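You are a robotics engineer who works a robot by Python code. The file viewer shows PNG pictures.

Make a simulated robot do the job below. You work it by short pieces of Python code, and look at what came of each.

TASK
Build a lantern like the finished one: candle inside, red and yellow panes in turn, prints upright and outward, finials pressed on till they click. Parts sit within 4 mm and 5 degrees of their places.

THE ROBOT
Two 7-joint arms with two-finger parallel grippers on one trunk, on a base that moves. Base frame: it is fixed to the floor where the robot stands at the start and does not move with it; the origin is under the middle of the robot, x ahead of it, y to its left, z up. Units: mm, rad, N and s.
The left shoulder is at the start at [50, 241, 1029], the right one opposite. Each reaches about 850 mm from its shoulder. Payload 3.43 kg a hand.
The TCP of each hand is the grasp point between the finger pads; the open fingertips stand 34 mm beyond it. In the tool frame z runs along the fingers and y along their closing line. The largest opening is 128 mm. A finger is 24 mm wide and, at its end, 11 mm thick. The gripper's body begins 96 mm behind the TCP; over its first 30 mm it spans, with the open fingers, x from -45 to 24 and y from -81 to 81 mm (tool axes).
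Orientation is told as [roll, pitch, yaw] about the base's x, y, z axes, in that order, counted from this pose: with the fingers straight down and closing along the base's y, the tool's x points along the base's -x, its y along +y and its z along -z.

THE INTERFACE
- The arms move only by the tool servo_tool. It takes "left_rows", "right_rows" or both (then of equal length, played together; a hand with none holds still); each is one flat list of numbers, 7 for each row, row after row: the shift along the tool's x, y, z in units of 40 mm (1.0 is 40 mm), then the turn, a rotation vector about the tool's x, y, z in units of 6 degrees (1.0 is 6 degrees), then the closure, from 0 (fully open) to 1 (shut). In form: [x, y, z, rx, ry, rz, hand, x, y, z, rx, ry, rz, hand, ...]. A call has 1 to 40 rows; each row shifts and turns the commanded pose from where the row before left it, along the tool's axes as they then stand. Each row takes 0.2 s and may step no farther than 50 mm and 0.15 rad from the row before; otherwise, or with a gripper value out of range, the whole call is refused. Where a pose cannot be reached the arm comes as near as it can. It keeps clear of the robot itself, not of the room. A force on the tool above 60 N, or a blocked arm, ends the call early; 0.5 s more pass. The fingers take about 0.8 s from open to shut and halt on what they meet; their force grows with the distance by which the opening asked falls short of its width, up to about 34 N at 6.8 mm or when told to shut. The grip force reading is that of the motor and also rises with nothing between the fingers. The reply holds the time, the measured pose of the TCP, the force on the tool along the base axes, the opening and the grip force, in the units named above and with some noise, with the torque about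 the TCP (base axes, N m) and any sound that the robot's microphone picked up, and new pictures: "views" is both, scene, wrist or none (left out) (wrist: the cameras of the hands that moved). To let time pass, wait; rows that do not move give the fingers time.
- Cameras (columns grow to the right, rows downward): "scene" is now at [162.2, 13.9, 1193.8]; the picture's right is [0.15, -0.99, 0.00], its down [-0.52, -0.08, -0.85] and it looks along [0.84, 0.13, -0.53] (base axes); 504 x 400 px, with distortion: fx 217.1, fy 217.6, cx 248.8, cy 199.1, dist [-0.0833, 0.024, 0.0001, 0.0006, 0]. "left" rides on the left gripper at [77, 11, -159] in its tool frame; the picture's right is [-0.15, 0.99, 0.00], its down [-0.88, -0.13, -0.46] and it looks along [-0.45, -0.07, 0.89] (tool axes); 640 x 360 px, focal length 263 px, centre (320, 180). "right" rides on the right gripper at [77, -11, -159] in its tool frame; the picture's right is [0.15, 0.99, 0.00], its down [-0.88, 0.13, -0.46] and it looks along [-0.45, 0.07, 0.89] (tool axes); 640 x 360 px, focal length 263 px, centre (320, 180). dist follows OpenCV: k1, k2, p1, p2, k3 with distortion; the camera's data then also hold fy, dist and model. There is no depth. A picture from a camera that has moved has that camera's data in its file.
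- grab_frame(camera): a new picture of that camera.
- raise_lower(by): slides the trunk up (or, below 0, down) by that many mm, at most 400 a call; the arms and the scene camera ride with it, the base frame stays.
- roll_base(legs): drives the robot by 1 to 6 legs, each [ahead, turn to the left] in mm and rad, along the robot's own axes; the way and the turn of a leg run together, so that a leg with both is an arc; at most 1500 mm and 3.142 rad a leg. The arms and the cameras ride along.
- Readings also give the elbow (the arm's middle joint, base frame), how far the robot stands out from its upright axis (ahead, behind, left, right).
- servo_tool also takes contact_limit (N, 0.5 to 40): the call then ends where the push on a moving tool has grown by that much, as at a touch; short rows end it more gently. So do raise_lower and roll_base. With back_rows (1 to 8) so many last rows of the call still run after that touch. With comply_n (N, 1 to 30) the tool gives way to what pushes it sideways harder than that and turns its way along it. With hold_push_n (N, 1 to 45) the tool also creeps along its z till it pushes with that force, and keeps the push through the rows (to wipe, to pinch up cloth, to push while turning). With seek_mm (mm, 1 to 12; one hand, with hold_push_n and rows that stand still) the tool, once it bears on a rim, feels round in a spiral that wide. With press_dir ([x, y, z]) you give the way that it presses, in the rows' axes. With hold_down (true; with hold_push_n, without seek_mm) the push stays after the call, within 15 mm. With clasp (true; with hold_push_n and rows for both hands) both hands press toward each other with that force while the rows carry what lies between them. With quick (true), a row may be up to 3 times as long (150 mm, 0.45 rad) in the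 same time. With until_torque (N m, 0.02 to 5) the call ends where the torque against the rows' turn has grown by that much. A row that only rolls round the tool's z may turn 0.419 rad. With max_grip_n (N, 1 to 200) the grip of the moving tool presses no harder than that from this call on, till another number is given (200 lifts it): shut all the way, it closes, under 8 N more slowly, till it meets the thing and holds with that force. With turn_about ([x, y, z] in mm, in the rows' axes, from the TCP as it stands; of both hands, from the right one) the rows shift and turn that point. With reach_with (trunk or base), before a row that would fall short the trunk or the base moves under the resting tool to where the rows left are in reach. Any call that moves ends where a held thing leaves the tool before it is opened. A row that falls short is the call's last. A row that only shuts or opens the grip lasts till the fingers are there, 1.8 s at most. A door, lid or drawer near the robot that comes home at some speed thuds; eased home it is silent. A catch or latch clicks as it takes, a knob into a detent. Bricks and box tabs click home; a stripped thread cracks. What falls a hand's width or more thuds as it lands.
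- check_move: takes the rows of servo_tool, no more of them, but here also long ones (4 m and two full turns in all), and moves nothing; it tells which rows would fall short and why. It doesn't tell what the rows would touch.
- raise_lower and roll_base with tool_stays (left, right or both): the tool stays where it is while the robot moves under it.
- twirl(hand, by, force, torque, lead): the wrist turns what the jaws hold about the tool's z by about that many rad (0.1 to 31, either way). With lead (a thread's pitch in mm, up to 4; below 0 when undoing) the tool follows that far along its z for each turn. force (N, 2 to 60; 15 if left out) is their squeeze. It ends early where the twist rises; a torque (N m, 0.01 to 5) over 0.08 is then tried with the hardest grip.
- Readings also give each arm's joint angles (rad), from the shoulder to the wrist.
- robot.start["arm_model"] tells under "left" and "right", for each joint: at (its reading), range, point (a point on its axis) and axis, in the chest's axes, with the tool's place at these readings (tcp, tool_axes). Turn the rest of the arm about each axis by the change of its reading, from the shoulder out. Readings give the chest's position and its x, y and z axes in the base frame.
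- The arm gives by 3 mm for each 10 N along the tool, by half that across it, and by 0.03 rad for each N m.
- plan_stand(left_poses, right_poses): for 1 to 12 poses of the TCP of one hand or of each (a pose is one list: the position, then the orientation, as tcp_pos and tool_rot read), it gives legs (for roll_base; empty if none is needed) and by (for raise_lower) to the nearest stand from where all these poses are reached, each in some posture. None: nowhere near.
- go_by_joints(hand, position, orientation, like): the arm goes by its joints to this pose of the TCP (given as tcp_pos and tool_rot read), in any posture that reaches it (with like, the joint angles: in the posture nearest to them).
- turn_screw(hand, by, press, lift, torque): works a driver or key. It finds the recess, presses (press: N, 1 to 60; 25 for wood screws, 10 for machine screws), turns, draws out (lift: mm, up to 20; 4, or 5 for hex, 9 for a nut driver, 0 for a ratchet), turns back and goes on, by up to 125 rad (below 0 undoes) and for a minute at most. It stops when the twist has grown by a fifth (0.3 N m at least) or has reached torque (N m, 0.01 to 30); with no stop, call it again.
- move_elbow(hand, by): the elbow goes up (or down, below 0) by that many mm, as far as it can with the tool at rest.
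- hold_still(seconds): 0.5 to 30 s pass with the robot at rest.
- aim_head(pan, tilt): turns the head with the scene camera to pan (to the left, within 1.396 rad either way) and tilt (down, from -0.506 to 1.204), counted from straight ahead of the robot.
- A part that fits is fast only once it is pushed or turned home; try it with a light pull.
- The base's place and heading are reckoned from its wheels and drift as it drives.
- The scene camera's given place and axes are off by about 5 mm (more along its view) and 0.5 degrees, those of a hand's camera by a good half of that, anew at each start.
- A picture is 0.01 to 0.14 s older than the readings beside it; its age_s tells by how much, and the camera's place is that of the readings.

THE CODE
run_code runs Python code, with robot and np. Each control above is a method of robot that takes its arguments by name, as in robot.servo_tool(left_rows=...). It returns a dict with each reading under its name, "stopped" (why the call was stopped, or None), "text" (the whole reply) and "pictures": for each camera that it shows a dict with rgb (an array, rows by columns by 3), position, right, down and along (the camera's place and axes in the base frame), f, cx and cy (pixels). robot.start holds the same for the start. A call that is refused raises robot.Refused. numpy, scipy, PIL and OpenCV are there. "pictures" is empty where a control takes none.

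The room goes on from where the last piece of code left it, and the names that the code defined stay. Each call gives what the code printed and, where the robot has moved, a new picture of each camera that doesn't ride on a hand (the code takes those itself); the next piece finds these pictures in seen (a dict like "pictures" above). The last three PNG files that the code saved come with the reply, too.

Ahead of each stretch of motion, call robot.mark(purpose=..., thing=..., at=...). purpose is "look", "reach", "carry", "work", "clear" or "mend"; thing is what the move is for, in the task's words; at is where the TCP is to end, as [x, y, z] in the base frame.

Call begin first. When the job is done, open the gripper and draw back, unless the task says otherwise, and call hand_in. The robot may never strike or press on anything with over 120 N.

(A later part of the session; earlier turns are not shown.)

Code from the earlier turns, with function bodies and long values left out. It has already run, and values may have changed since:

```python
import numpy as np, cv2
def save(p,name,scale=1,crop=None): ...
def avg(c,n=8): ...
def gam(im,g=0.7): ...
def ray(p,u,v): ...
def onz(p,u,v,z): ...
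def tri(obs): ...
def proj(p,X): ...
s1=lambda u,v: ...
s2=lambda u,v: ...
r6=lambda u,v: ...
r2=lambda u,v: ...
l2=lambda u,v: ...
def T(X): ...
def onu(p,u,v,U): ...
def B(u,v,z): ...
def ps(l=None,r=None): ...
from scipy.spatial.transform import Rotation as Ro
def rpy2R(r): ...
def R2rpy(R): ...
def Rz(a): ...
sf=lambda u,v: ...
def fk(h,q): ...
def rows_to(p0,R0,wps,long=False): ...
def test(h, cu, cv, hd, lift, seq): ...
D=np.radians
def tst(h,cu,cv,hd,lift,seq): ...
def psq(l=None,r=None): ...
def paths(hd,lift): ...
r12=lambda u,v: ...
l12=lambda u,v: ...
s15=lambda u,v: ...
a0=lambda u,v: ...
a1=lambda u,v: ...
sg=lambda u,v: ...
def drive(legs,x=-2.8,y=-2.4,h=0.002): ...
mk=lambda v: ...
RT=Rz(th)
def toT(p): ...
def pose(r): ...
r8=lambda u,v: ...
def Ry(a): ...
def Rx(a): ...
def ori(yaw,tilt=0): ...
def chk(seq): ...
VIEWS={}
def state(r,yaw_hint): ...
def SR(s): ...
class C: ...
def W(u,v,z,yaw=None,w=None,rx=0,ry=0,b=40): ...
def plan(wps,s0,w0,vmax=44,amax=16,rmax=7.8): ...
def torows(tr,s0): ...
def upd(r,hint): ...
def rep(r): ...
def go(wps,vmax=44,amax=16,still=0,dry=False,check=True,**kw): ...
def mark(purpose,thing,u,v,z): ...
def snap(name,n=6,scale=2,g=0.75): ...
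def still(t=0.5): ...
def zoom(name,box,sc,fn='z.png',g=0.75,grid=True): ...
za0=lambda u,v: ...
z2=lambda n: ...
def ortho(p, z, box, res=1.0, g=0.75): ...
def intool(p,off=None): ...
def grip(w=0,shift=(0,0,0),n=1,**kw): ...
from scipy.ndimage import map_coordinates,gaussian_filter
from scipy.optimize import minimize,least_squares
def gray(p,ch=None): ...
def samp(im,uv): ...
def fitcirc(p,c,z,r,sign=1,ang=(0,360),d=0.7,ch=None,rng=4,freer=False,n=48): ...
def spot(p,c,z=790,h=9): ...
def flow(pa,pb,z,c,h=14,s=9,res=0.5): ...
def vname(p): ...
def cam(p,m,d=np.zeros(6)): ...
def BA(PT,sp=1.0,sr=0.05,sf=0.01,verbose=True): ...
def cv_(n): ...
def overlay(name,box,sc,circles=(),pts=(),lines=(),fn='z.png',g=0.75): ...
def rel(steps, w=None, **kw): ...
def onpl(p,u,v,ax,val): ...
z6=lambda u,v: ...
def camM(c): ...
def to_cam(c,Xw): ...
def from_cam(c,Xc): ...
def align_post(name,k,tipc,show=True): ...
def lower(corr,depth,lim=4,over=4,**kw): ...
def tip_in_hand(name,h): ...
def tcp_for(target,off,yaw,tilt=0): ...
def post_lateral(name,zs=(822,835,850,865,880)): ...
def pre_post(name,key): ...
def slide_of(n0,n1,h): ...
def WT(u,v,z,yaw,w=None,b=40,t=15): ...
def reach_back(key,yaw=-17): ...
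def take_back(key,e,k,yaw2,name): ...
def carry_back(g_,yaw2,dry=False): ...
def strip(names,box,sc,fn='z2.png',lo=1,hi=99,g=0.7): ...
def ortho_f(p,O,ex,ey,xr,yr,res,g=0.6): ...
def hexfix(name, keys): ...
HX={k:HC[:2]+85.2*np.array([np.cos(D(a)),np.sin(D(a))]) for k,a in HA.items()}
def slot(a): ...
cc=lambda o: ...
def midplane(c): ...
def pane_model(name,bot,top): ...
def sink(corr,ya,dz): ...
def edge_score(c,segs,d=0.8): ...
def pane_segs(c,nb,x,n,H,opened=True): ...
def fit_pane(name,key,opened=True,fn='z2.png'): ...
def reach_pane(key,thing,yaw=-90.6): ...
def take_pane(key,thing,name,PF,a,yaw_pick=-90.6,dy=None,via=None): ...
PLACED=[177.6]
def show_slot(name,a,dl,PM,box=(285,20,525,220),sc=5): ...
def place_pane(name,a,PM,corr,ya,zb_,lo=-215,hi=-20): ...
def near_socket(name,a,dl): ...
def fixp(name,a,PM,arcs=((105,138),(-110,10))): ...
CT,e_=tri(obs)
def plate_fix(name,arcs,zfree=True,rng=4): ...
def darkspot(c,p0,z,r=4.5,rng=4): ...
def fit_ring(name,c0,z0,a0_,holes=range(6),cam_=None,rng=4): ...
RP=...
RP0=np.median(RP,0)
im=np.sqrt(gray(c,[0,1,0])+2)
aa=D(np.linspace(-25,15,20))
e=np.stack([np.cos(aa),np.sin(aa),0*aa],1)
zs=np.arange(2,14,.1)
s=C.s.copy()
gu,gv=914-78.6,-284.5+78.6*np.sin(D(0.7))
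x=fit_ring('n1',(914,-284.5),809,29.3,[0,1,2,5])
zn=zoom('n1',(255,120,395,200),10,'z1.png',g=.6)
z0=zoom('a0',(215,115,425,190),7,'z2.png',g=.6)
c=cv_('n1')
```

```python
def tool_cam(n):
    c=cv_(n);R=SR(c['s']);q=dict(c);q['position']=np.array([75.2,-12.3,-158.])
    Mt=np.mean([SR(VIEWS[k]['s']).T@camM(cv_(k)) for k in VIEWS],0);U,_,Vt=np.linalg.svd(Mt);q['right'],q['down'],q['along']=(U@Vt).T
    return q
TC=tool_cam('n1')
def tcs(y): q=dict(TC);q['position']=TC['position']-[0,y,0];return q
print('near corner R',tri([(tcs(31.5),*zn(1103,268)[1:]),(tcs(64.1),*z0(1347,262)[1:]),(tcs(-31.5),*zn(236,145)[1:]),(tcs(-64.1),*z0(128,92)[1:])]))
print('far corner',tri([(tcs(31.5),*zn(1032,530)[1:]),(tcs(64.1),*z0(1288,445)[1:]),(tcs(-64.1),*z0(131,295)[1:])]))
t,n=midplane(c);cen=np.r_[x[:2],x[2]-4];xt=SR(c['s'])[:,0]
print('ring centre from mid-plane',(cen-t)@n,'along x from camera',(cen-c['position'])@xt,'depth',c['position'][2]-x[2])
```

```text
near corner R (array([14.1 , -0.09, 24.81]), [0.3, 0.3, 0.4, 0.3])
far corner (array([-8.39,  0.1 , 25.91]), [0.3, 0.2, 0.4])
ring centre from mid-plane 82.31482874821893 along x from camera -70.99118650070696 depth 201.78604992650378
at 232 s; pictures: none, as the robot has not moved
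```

```python
e=4.1*n+1.3*xt
mark('reach','top ring',C.s[0]+e[0],C.s[1]+e[1],824)
r=rel([(e[0]*.7,e[1]*.7,-3,0.2),(e[0]*.3,e[1]*.3,-5,0.1)]+[(0,0,-5)]*3+[(0,0,-4),(0,0,-3)],w=62,contact_limit=4)
p=snap('n2');x=fit_ring('n2',(915,-284),810,29.3,[0,1,2,5])
c=cv_('n2');t,n=midplane(c);cen=np.r_[x[:2],x[2]-4];xt=SR(c['s'])[:,0]
print('ring centre from mid-plane',(cen-t)@n,'along x from camera',(cen-c['position'])@xt,'depth',c['position'][2]-x[2])
```

```text
t233.4 at [ 836.5  -283.48  825.2   -90.53   -0.23    0.  ] F [0.26 1.07 0.6 ] w 62.2 gf 0.1 q [1.23, 1.548, -1.868, 0.848, -1.126, 1.107, -1.817] elb [ 579. -195. 1188.] ["right joints allow a turn about the tool's z of: [4.712, -1.047]"]
n2 [ 914.37 -284.08  809.76   29.38] [0, 1, 2, 5] res 0.21
ring centre from mid-plane 78.90289261059237 along x from camera -75.31091829526142 depth 172.00603509579446
at 233 s; pictures: scene, r.png
```

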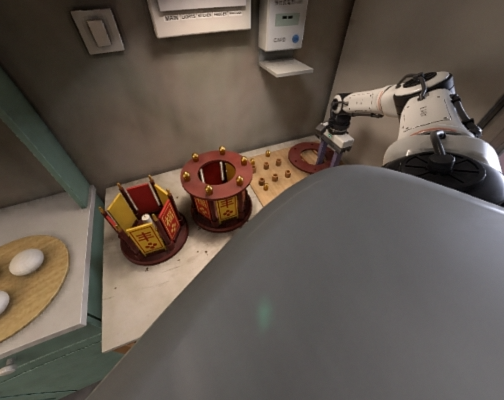

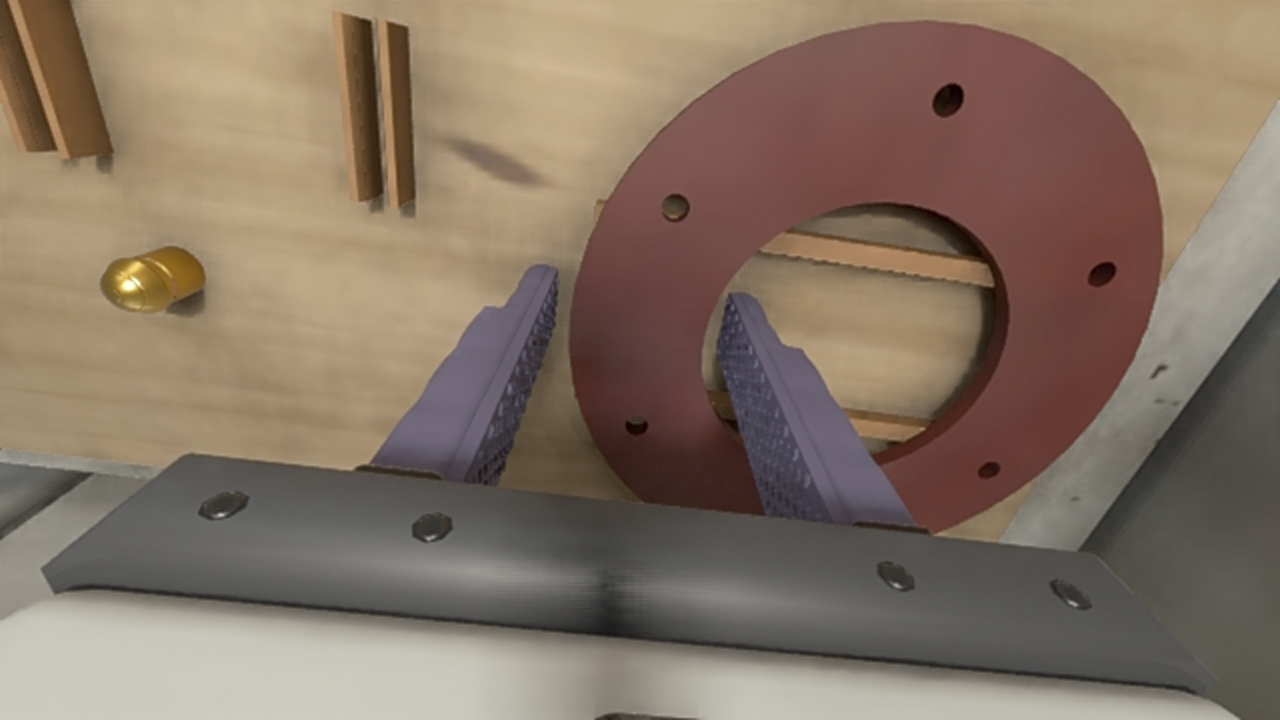

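```python
r=grip(0,shift=0.6*n-2.3*xt,n=2)
p=snap('n3',scale=0);x=fit_ring('n3',(915,-284),810,29.3,[0,1,2,5])
def fit_ring6(name,P0,R0,holes=(0,1,2,5),rng=4,show=True):
    # full pose of the ring from its holes and rims; P0 centre of top face, R0 its axes
    c=cv_(name);im=np.sqrt(gray(c,[1,0,0])+2);img=np.sqrt(gray(c,[0,1,0])+2)
    Hl=lambda P,R,i:P+R@(85.2*np.array([np.cos(D(60*i)),np.sin(D(60*i)),0]))
    obs=[]
    for i in holes:
        p0=Hl(P0,R0,i);a=D(np.linspace(0,360,40,endpoint=False));e=np.stack([np.cos(a),np.sin(a),0*a],1)
        rgb=np.sqrt(c['rgb'].astype(float)+2)
        def sc(q):
            cc_=p0+[q[0],q[1],0];o=proj(c,cc_+4.9*e);i_=proj(c,cc_+3.7*e)
            return -np.mean(np.sqrt(sum((map_coordinates(rgb[:,:,k],o.T[::-1],order=1)-map_coordinates(rgb[:,:,k],i_.T[::-1],order=1))**2 for k in range(3)))**.7)
        q0=np.array(min(([a_,b_] for a_ in np.arange(-rng,rng+.1,.8) for b_ in np.arange(-rng,rng+.1,.8)),key=sc))
        o=minimize(sc,q0,method='Nelder-Mead',options=dict(initial_simplex=np.vstack([q0,q0+.4*np.eye(2)]),xatol=.01,fatol=1e-4))
        obs.append((i,proj(c,p0+[*o.x,0])[0]))
    pose_=lambda x:(P0+x[:3],Ro.from_rotvec(D(x[3:])).as_matrix()@R0)
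    o=least_squares(lambda x:np.concatenate([proj(c,Hl(*pose_(x),i))[0]-uv for i,uv in obs]),np.zeros(6))
    P,R=pose_(o.x);print(name,'centre',P,'rpy',np.degrees(Ro.from_matrix(R).as_euler('xyz')),'res',np.abs(o.fun).max().round(2))
    if show: overlay(name,(270,0,600,280),4,[(Hl(P,R,i),4.3) for i in range(6)]+[(P,54.3),(P,103)],fn='z1.png',g=.6)
    return P,R
P3,R3=fit_ring6('n3',x[:3],Rz(D(x[3])))
c=cv_('n3');RC=(to_cam(c,P3),camM(c).T@R3)
mark('carry','top ring',724.5,376,967)
r=rel([(0,0,3),(0,0,8),(0,0,12),(0,0,8)])
p=snap('n4');c=cv_('n4');print(from_cam(c,RC[0]));P4,R4=fit_ring6('n4',from_cam(c,RC[0]),camM(c)@RC[1],rng=5);print(RT.T@np.array(r['right_moment']))
```

```text
t234.5 at [ 837.   -284.87  825.    -90.64   -0.17   -0.06] F [-0.32  0.55  0.2 ] w 48.6 gf 33.5 q [1.225, 1.545, -1.868, 0.834, -1.115, 1.107, -1.831] elb [ 576. -194. 1188.] ["right joints allow a turn about the tool's z of: [4.712, -1.047]"]
n3 [ 914.22 -285.34  809.56   29.19] [0, 1, 2, 5] res 0.15
n3 centre [ 914.22 -285.31  809.44] rpy [-0.12 -0.11 29.19] res 0.06
t235.8 at [ 838.28 -287.18  855.8   -90.64   -0.46   -0.06] F [-0.57 -1.13 -0.8 ] w 48.6 gf 34.1 q [1.286, 1.6, -1.785, 0.888, -1.236, 1.201, -1.789] elb [ 568. -205. 1197.] ["right joints allow a turn about the tool's z of: [4.712, -1.222]"]
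[ 913.49 -284.67  840.39]
n4 centre [ 913.54 -284.64  840.38] rpy [ 0.04 -0.03 29.15] res 0.1
[-0.02  0.06  0.  ]
at 236 s; pictures: scene, r.png, z1.png
```

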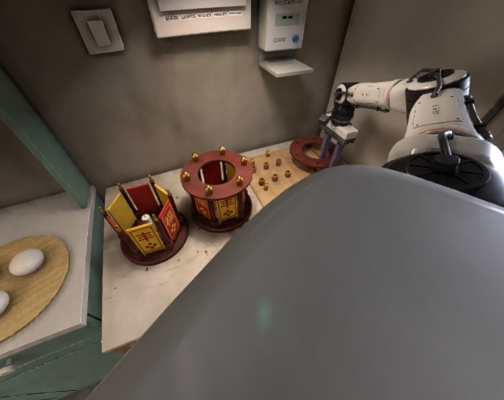

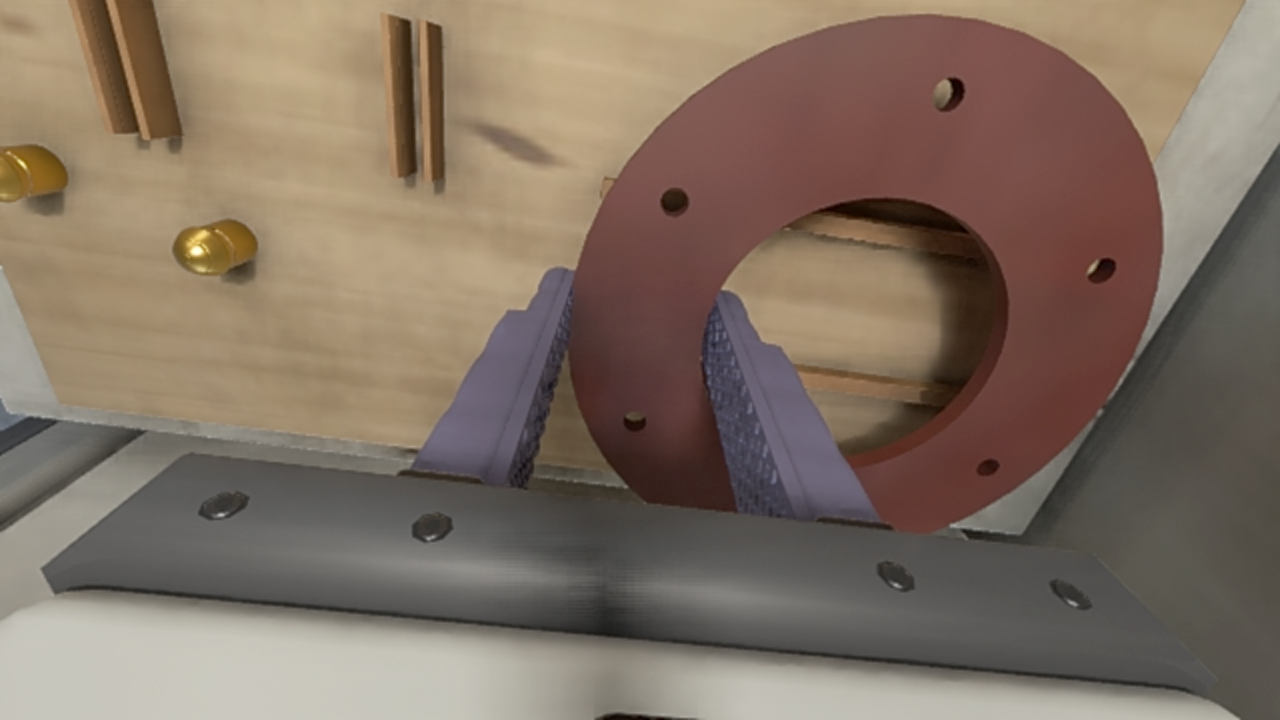

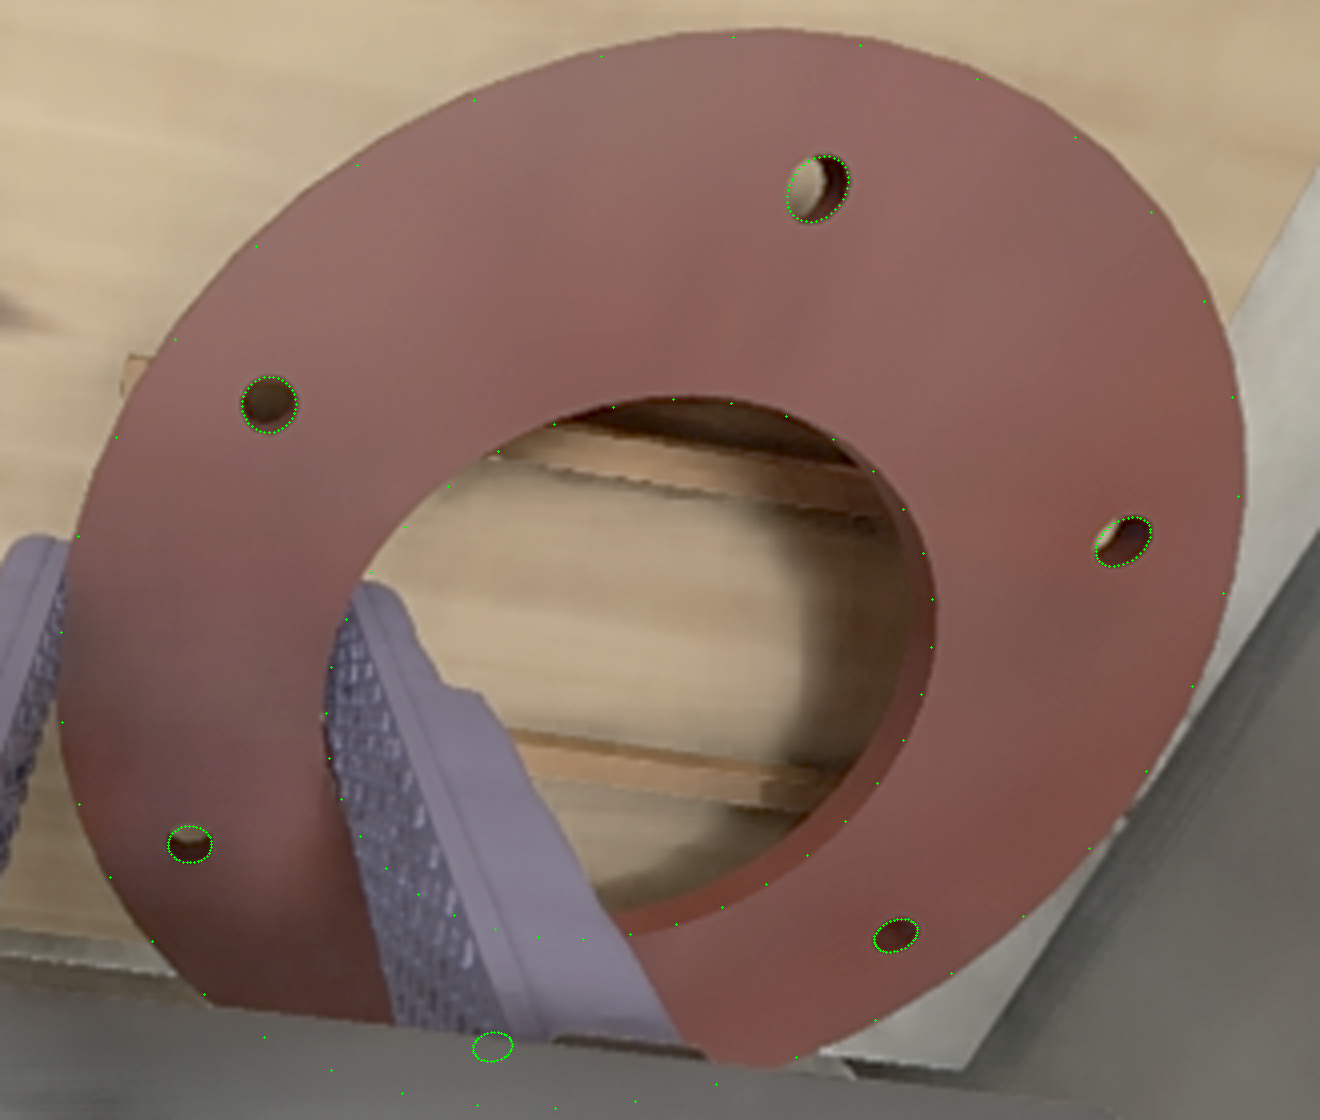

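```python
def tcp_est(c): return c['position']-SR(c['s'])@np.array([75.2,-12.3,-158.])
RC=(to_cam(c,P4),camM(c).T@R4)
off=SR(c['s']).T@(P4-tcp_est(c));yaw2=C.s[3]+27.6-29.15
g_=tcp_for([803.05,372.8,979],off,yaw2);print(g_,tcp_est(c));s=C.s.copy()
mark('carry','top ring',g_[0],g_[1],958)
r=go([W(s[0]-25,s[1]+10,1025,s[3],b=90),W(g_[0],g_[1]-25,1025,yaw2,b=45),W(*g_,yaw2)],vmax=38,amax=12,still=1)
p=snap('n5');c=cv_('n5');P5,R5=fit_ring6('n5',from_cam(c,RC[0]),camM(c)@RC[1],rng=3)
```

```text
[724.53 373.5  992.94] [ 835.15 -286.05  854.95]
t241.0 at [722.41 375.64 992.3  -92.3    0.29   0.34] F [-0.19 -0.58 -1.3 ] w 48.6 gf 34.4 q [1.492, 0.546, -1.388, 1.602, -1.639, 1.71, 0.063] elb [ 706.   76. 1186.] ["right joints allow a turn about the tool's z of: [2.967, -2.967]"]
n5 centre [800.89 373.85 979.25] rpy [ 0.05 -0.5  27.45] res 0.08
at 241 s; pictures: scene, r.png, z1.png
```

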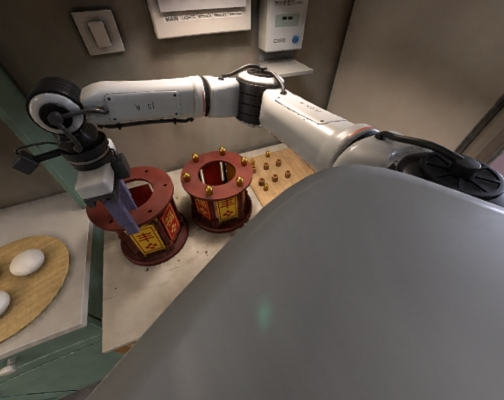

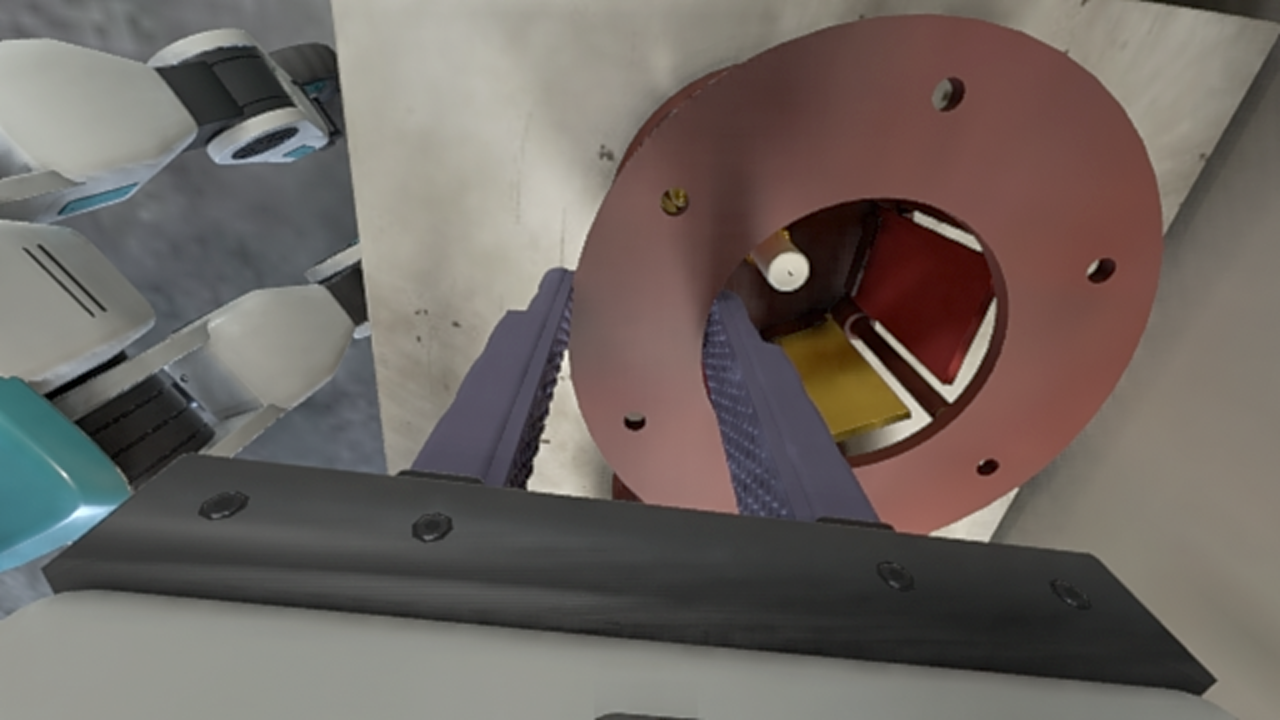

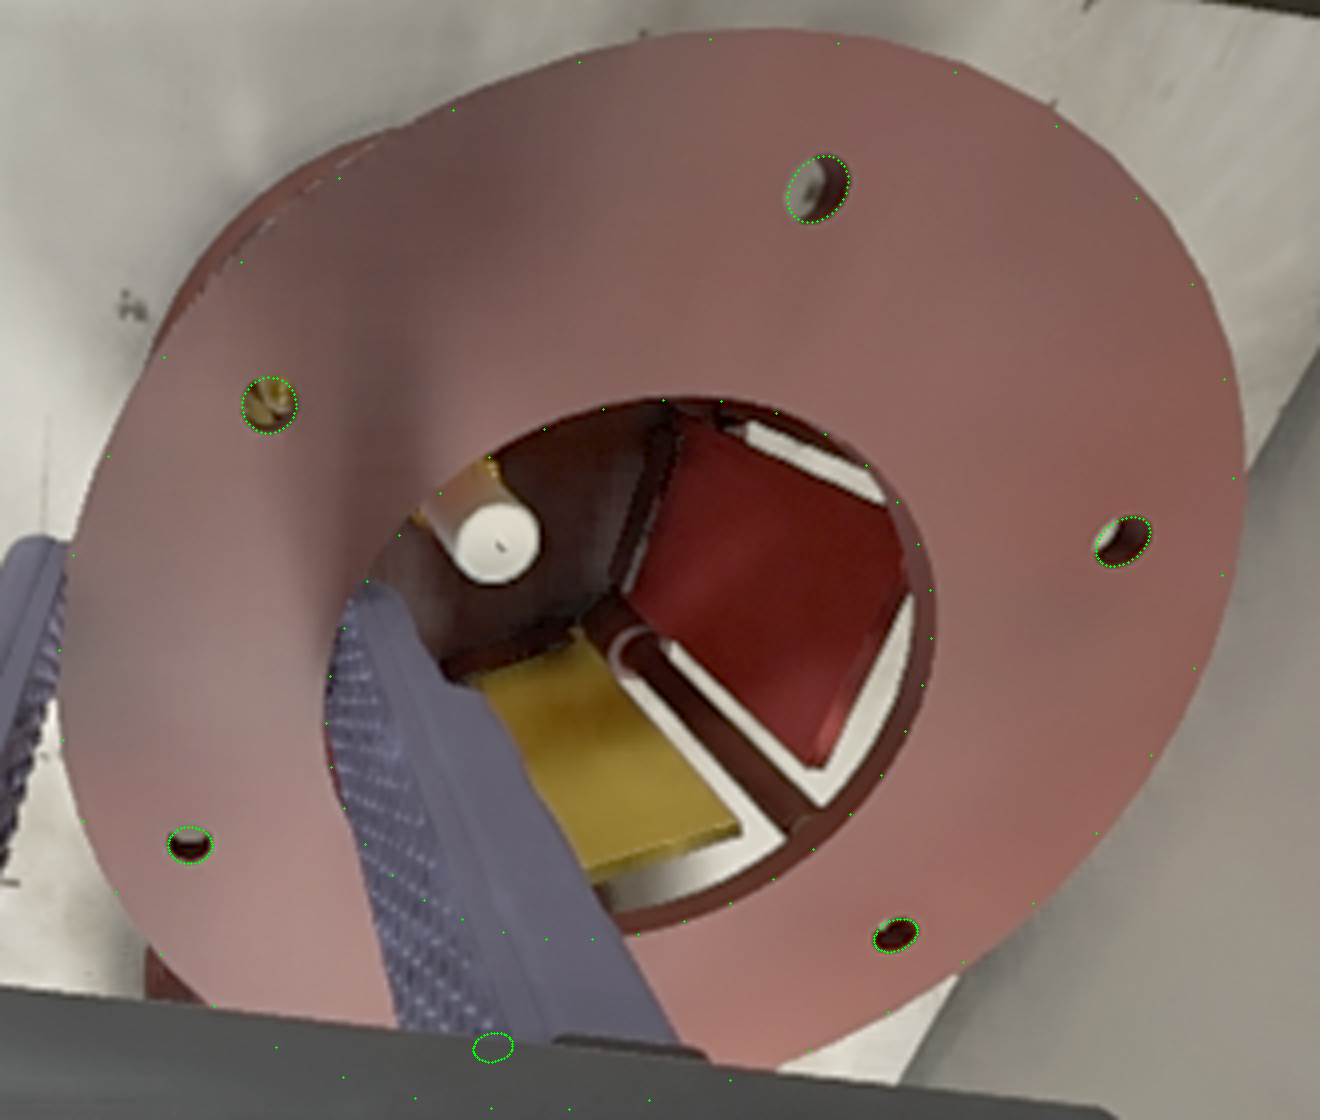

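```python
REG={}
for nm,a_ in (('h3',177.6),('i3',-122.4),('j3',-62.4),('k3',-2.4),('l3',57.6),('m3',117.6),('h4',177.6),('k4',-2.4),('m4',117.6)):
    dl=plate_fix(nm,[(a_-110,a_+10)]);q=dict(cv_(nm));q['position']=q['position']-dl;REG[nm]=q
# pins: centre of the pin's foot on the shoulder, in each registered view
PIN={}
for k in HX:
    obs=[]
    for nm,q in REG.items():
        if nm[1]!='3': continue
        uv=proj(q,np.r_[HX[k],937])[0]
        if uv[0]<335 and uv[1]>130: continue
        aa=np.degrees(np.arctan2(*(q['position'][:2]-HX[k])[::-1]))
        h,s_=fitcirc(q,HX[k],937,3.7,sign=-1,ang=(aa-90,aa+90),rng=2,ch=[0,1,-.5],d=.5)
        obs.append(h-HX[k])
    print(k,np.median(obs,0),np.std(obs,0),len(obs));PIN[k]=HX[k]+np.median(obs,0)
c=cv_('n5')
for sp in [(696,410),(595,300),(622,292),(1045,470),(980,500),(660,215)]:
    print(sp,[flow(REG[nm],c,788.5,sp,h=10,s=6) for nm in ('h3','h4')])
print('candle',fitcirc(c,CT,CT[2],10.75,sign=-1,rng=3,ch=[0,.5,.5],freer=True)[0]-np.r_[CT[:2],0])
zoom('n5',(325,88,350,113),30,'z2.png',g=.5)
```

```text
plate seen off by [2.21 0.64 0.87] 4.29
plate seen off by [ 0.27 -0.89  0.35] 4.85
plate seen off by [ 0.58 -0.65  0.48] 3.58
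plate seen off by [ 0.01 -2.35  0.54] 3.79
plate seen off by [ 1.57 -1.21 -1.45] 5.46
plate seen off by [ 3.91 -0.79 -1.3 ] 4.61
plate seen off by [0.91 0.89 0.47] 5.24
plate seen off by [ 0.71 -1.08  0.13] 4.68
plate seen off by [ 1.93 -0.82  0.27] 6.2
s0 [0.17 0.03] [0.89 0.6 ] 5
s1 [1.9  1.15] [2.08 0.48] 5
s2 [-2.3   1.01] [1.48 1.14] 5
s3 [-0.55  0.  ] [0.93 0.55] 5
s4 [-0.59 -0.53] [0.34 0.3 ] 5
s5 [-0.05 -0.45] [0.72 0.23] 5
(696, 410) [(array([2.05, 0.27]), np.float32(0.8846934)), (array([2.1 , 0.47]), np.float32(0.8538475))]
(595, 300) [(array([1.32, 0.05]), np.float32(0.8887514)), (array([1.24, 1.1 ]), np.float32(0.6566028))]
(622, 292) [None, None]
(1045, 470) [(array([4.57, 2.66]), np.float32(0.7117628)), (array([4.81, 2.66]), np.float32(0.70539296))]
(980, 500) [(array([ 2.71, -2.88]), np.float32(0.20250188)), (array([ 3.11, -2.95]), np.float32(0.21072792))]
(660, 215) [(array([1.99, 1.22]), np.float32(0.119059294)), (array([2.03, 1.51]), np.float32(0.24106367))]
candle [ 2.42  0.42 11.19]
z2.png box (325, 88, 350, 113) scale 30
at 241 s; pictures: z2.png
```

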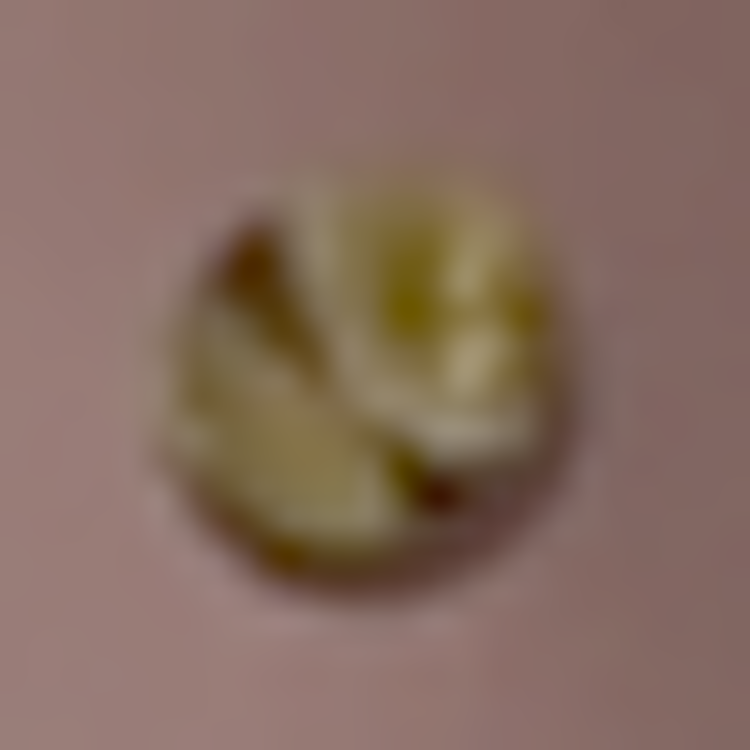

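```python
print('pin s5',onz(c,339.7,98.2,957)[:2]-HX['s5'])
def relw(steps,w=None,**kw):
    # steps: (du,dv,dz[,rot about u,v,z in degrees]) in table axes
    if w is None: w=C.w
    g=float(np.clip(1-w/128.,0,1));p_=C.s[:3].copy();R=SR(C.s);wps=[]
    for st_ in steps:
        st_=np.r_[st_,np.zeros(6-len(st_))];p_=p_+st_[:3];R=Ro.from_rotvec(D(st_[3:])).as_matrix()@R;wps.append((p_.copy(),R,g))
    r=robot.servo_tool(right_rows=rows_to(C.s[:3],SR(C.s),wps),**kw);C.w=w;upd(r,C.s[3]);rep(r);return r
def ring_state(name):
    c=cv_(name);P,R=fit_ring6(name,from_cam(c,RC[0]),camM(c)@RC[1],rng=2)
    f=flow(REG['h4'],c,788.5,(696,410),h=10,s=6);cd=fitcirc(c,CT,CT[2],11,sign=-1,rng=4,ch=[0,.5,.5])[0]-CT[:2]
    print('spot',f,'candle',cd);dl=(f[0]+cd)/2 if f else cd
    print('needs',np.array([803.05,372.8])+dl-P[:2]);return P,R,dl
r=relw([(3.0,-0.6,-2,0,0.35,0.1),(1.4,-0.2,-3,0,0.15,0.05),(0,0,-3),(0,0,0)])
p=snap('n6',scale=0);P,R,dl=ring_state('n6');zoom('n6',(325,88,350,113),30,'z2.png',g=.5)
```

```text
pin s5 [ 1.71 -0.36]
t241.9 at [726.68 375.11 984.7  -92.19  -0.11  -0.11] F [-0.   -0.71 -2.6 ] w 48.6 gf 33.7 q [1.482, 0.545, -1.396, 1.585, -1.644, 1.703, 0.044] elb [ 708.   76. 1181.] ["right joints allow a turn about the tool's z of: [2.967, -2.967]"]
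n6 centre [804.45 372.1  972.25] rpy [-0.22  0.08 27.46] res 0.21
spot (array([ 2.99, -0.36]), np.float32(0.85619026)) candle [ 3.2  -0.64]
needs [1.69 0.2 ]
z2.png box (325, 88, 350, 113) scale 30
at 242 s; pictures: scene, z1.png, z2.png
```

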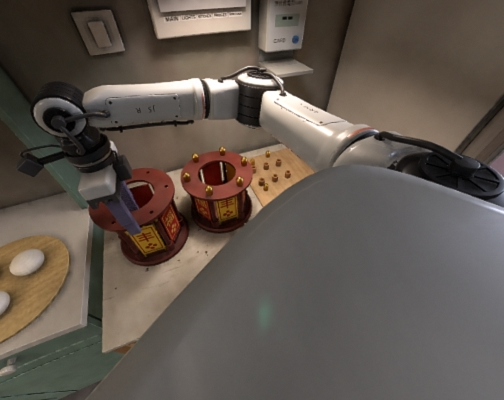

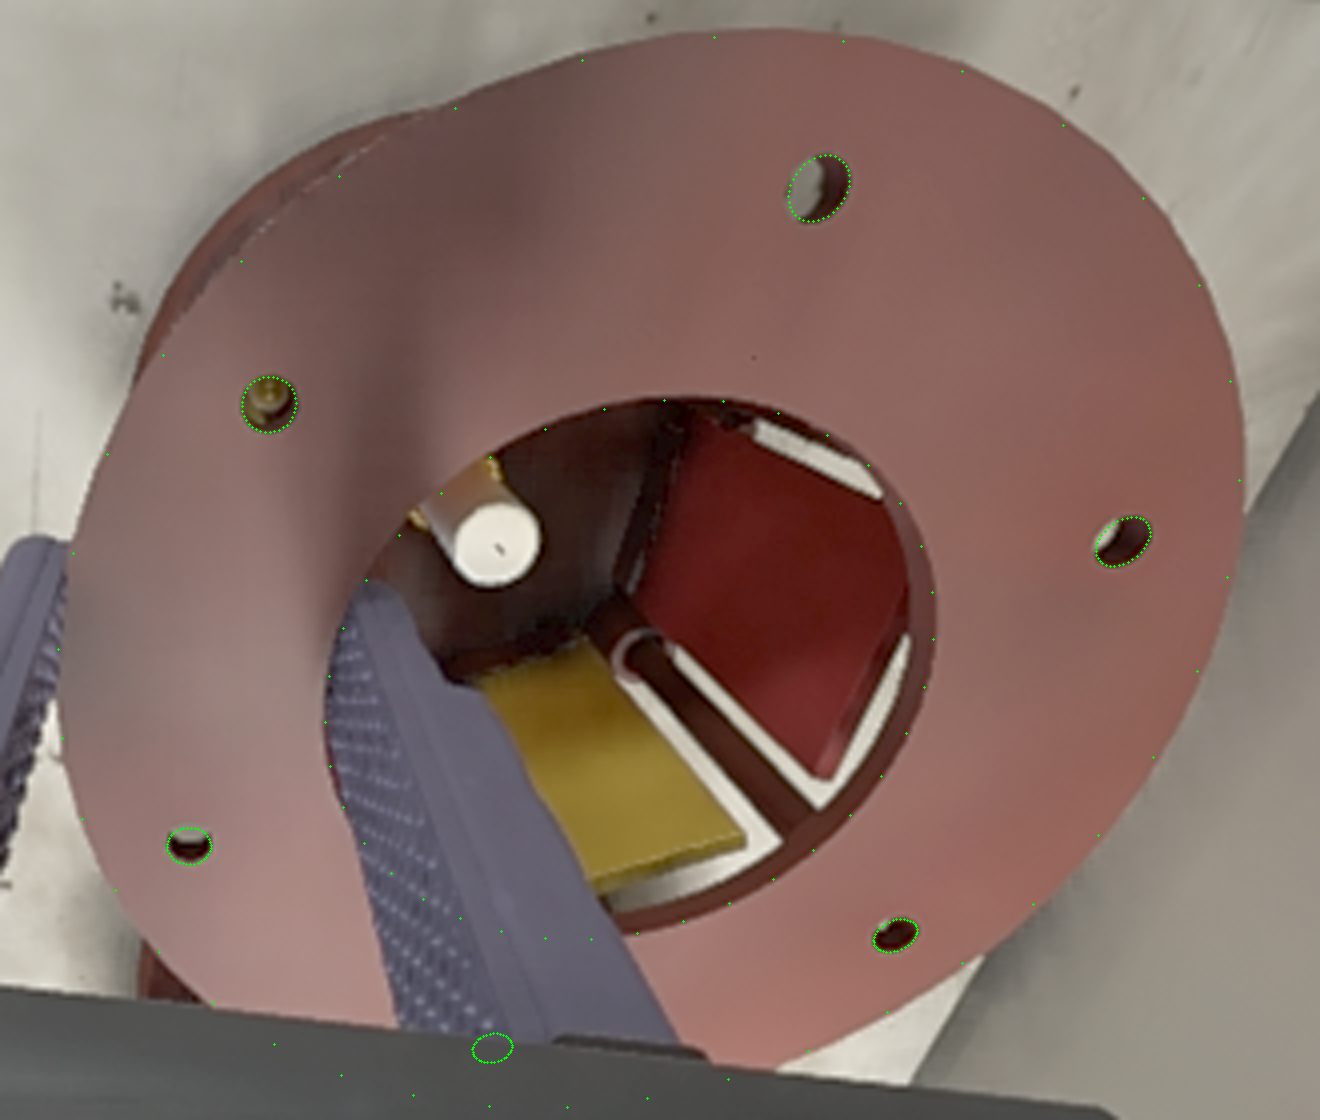

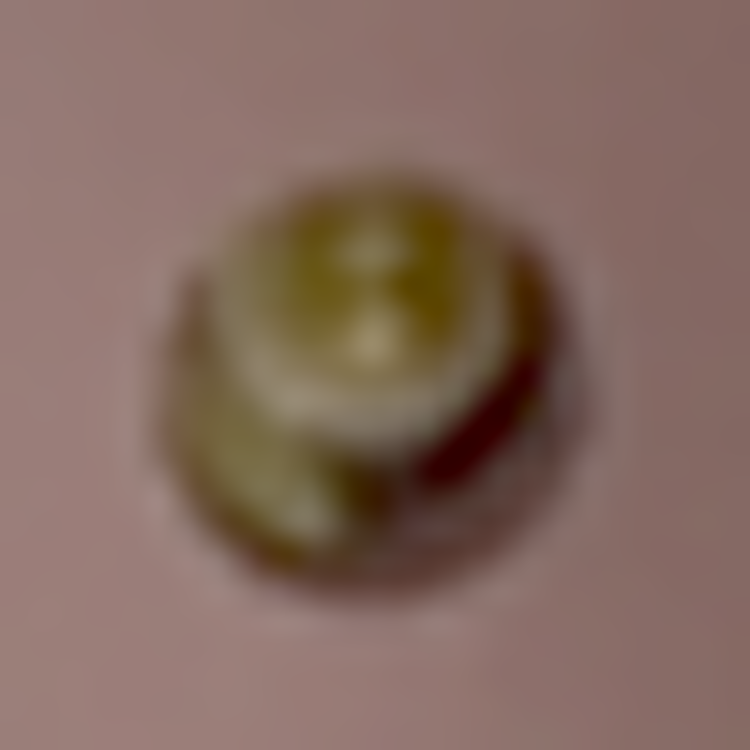

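```python
c=cv_('n6');print('pin-hole',onz(c,336.5,97.2,953)[:2]-(P+R@(85.2*np.array([np.cos(D(120)),np.sin(D(120)),0])))[:2])
z0=C.s[2]
r=relw([(1.0,0.1,-2,0.1,0,0.1),(0.4,0,-2.5)]+[(0,0,-3)]*8+[(0,0,-2)]*3,contact_limit=5);print('down',z0-C.s[2],RT.T@np.array(r['right_moment']))
p=snap('n7')
```

```text
pin-hole [ 1.13 -1.07]
t244.8 at [728.17 374.28 960.2  -91.79  -0.17   0.  ] F [0.11 0.08 1.1 ] w 48.6 gf 33.8 q [1.44, 0.548, -1.417, 1.58, -1.681, 1.656, 0.028] elb [ 706.   77. 1171.] ["right joints allow a turn about the tool's z of: [2.967, -2.967]", "stopped in row 12 (right hand): the force on the tool changed by as much as was asked; the commanded pose now lies on the row's line, as far along as the tool got"]
down 24.5 [-0.12  0.02  0.  ]
at 245 s; pictures: scene, r.png
```

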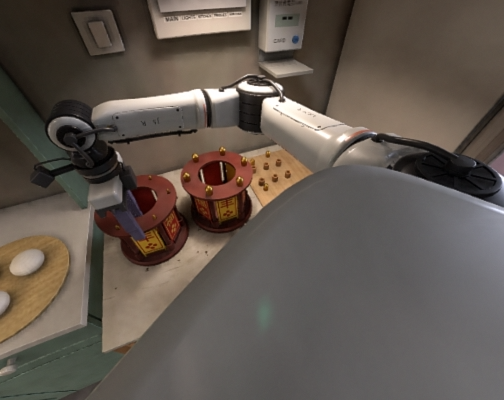

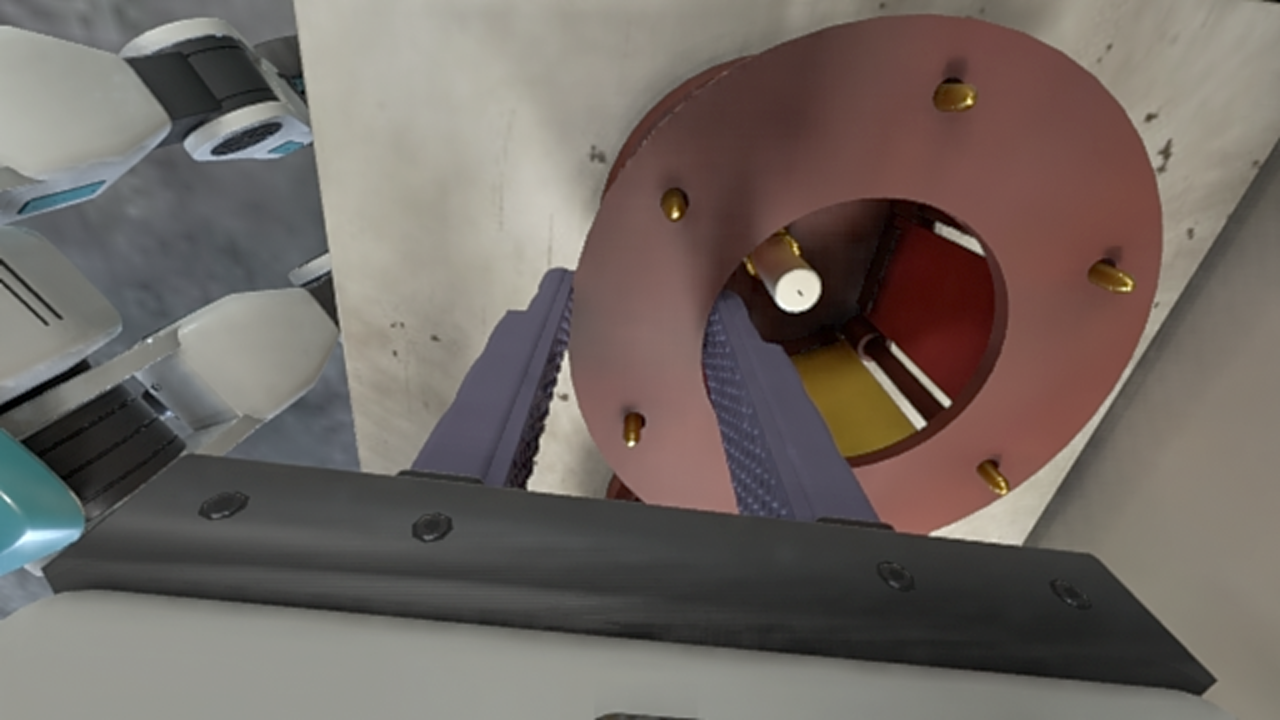

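```python
import inspect
snap('n8',8,2)
ps=toT(avg('scene',8));VIEWS['sc_n8']=ps
save(gam(ps['rgb'],0.75),'s.png',2)
```

```text
at 245 s; pictures: r.png, s.png
```

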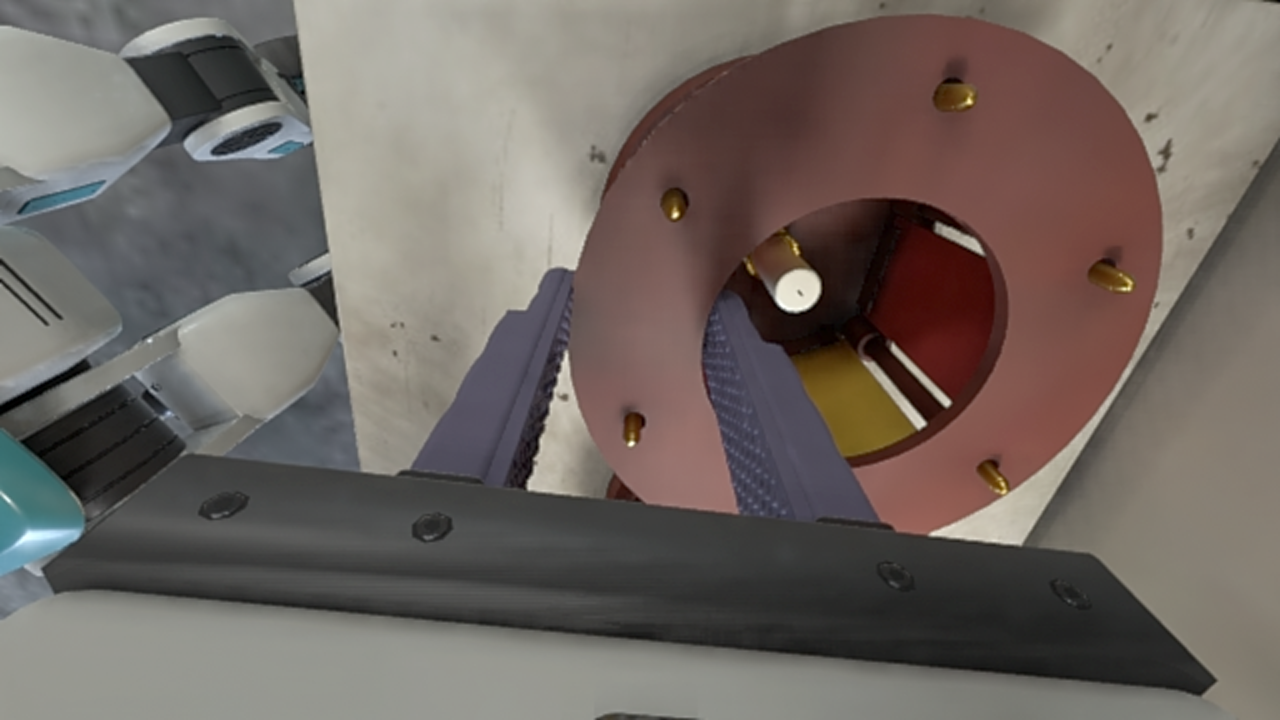

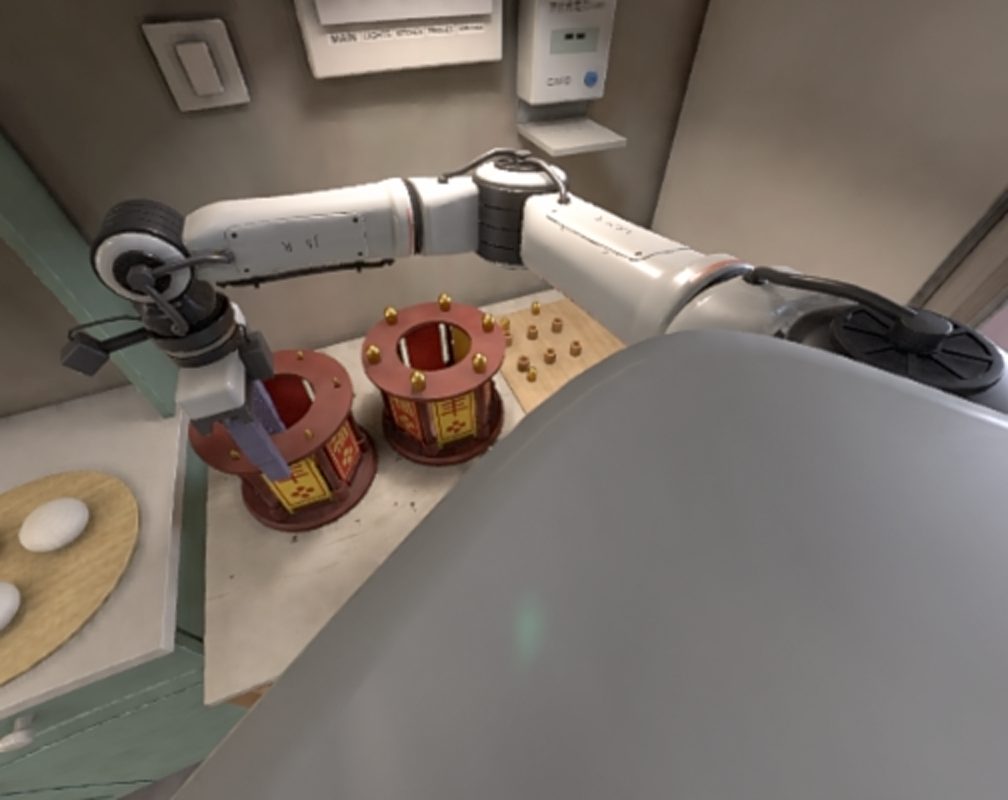

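```python
zoom('sc_n8',(85,140,265,275),7,fn='z.png')
print(HX)
P,R=fit_ring6('n8',from_cam(cv_('n8'),RC[0]),camM(cv_('n8'))@RC[1],rng=2)
zoom('n8',(280,20,600,270),4,fn='z2.png',g=0.6)
```

```text
z.png box (85, 140, 265, 275) scale 7
{'s0': array([727.61, 333.22]), 's1': array([799.55, 287.57]), 's2': array([875.05, 327.04]), 's3': array([878.62, 412.17]), 's4': array([806.69, 457.82]), 's5': array([731.18, 418.35])}
n8 centre [805.17 374.35 943.94] rpy [-0.18 -0.21 27.83] res 0.16
z2.png box (280, 20, 600, 270) scale 4
at 245 s; pictures: z.png, z1.png, z2.png
```

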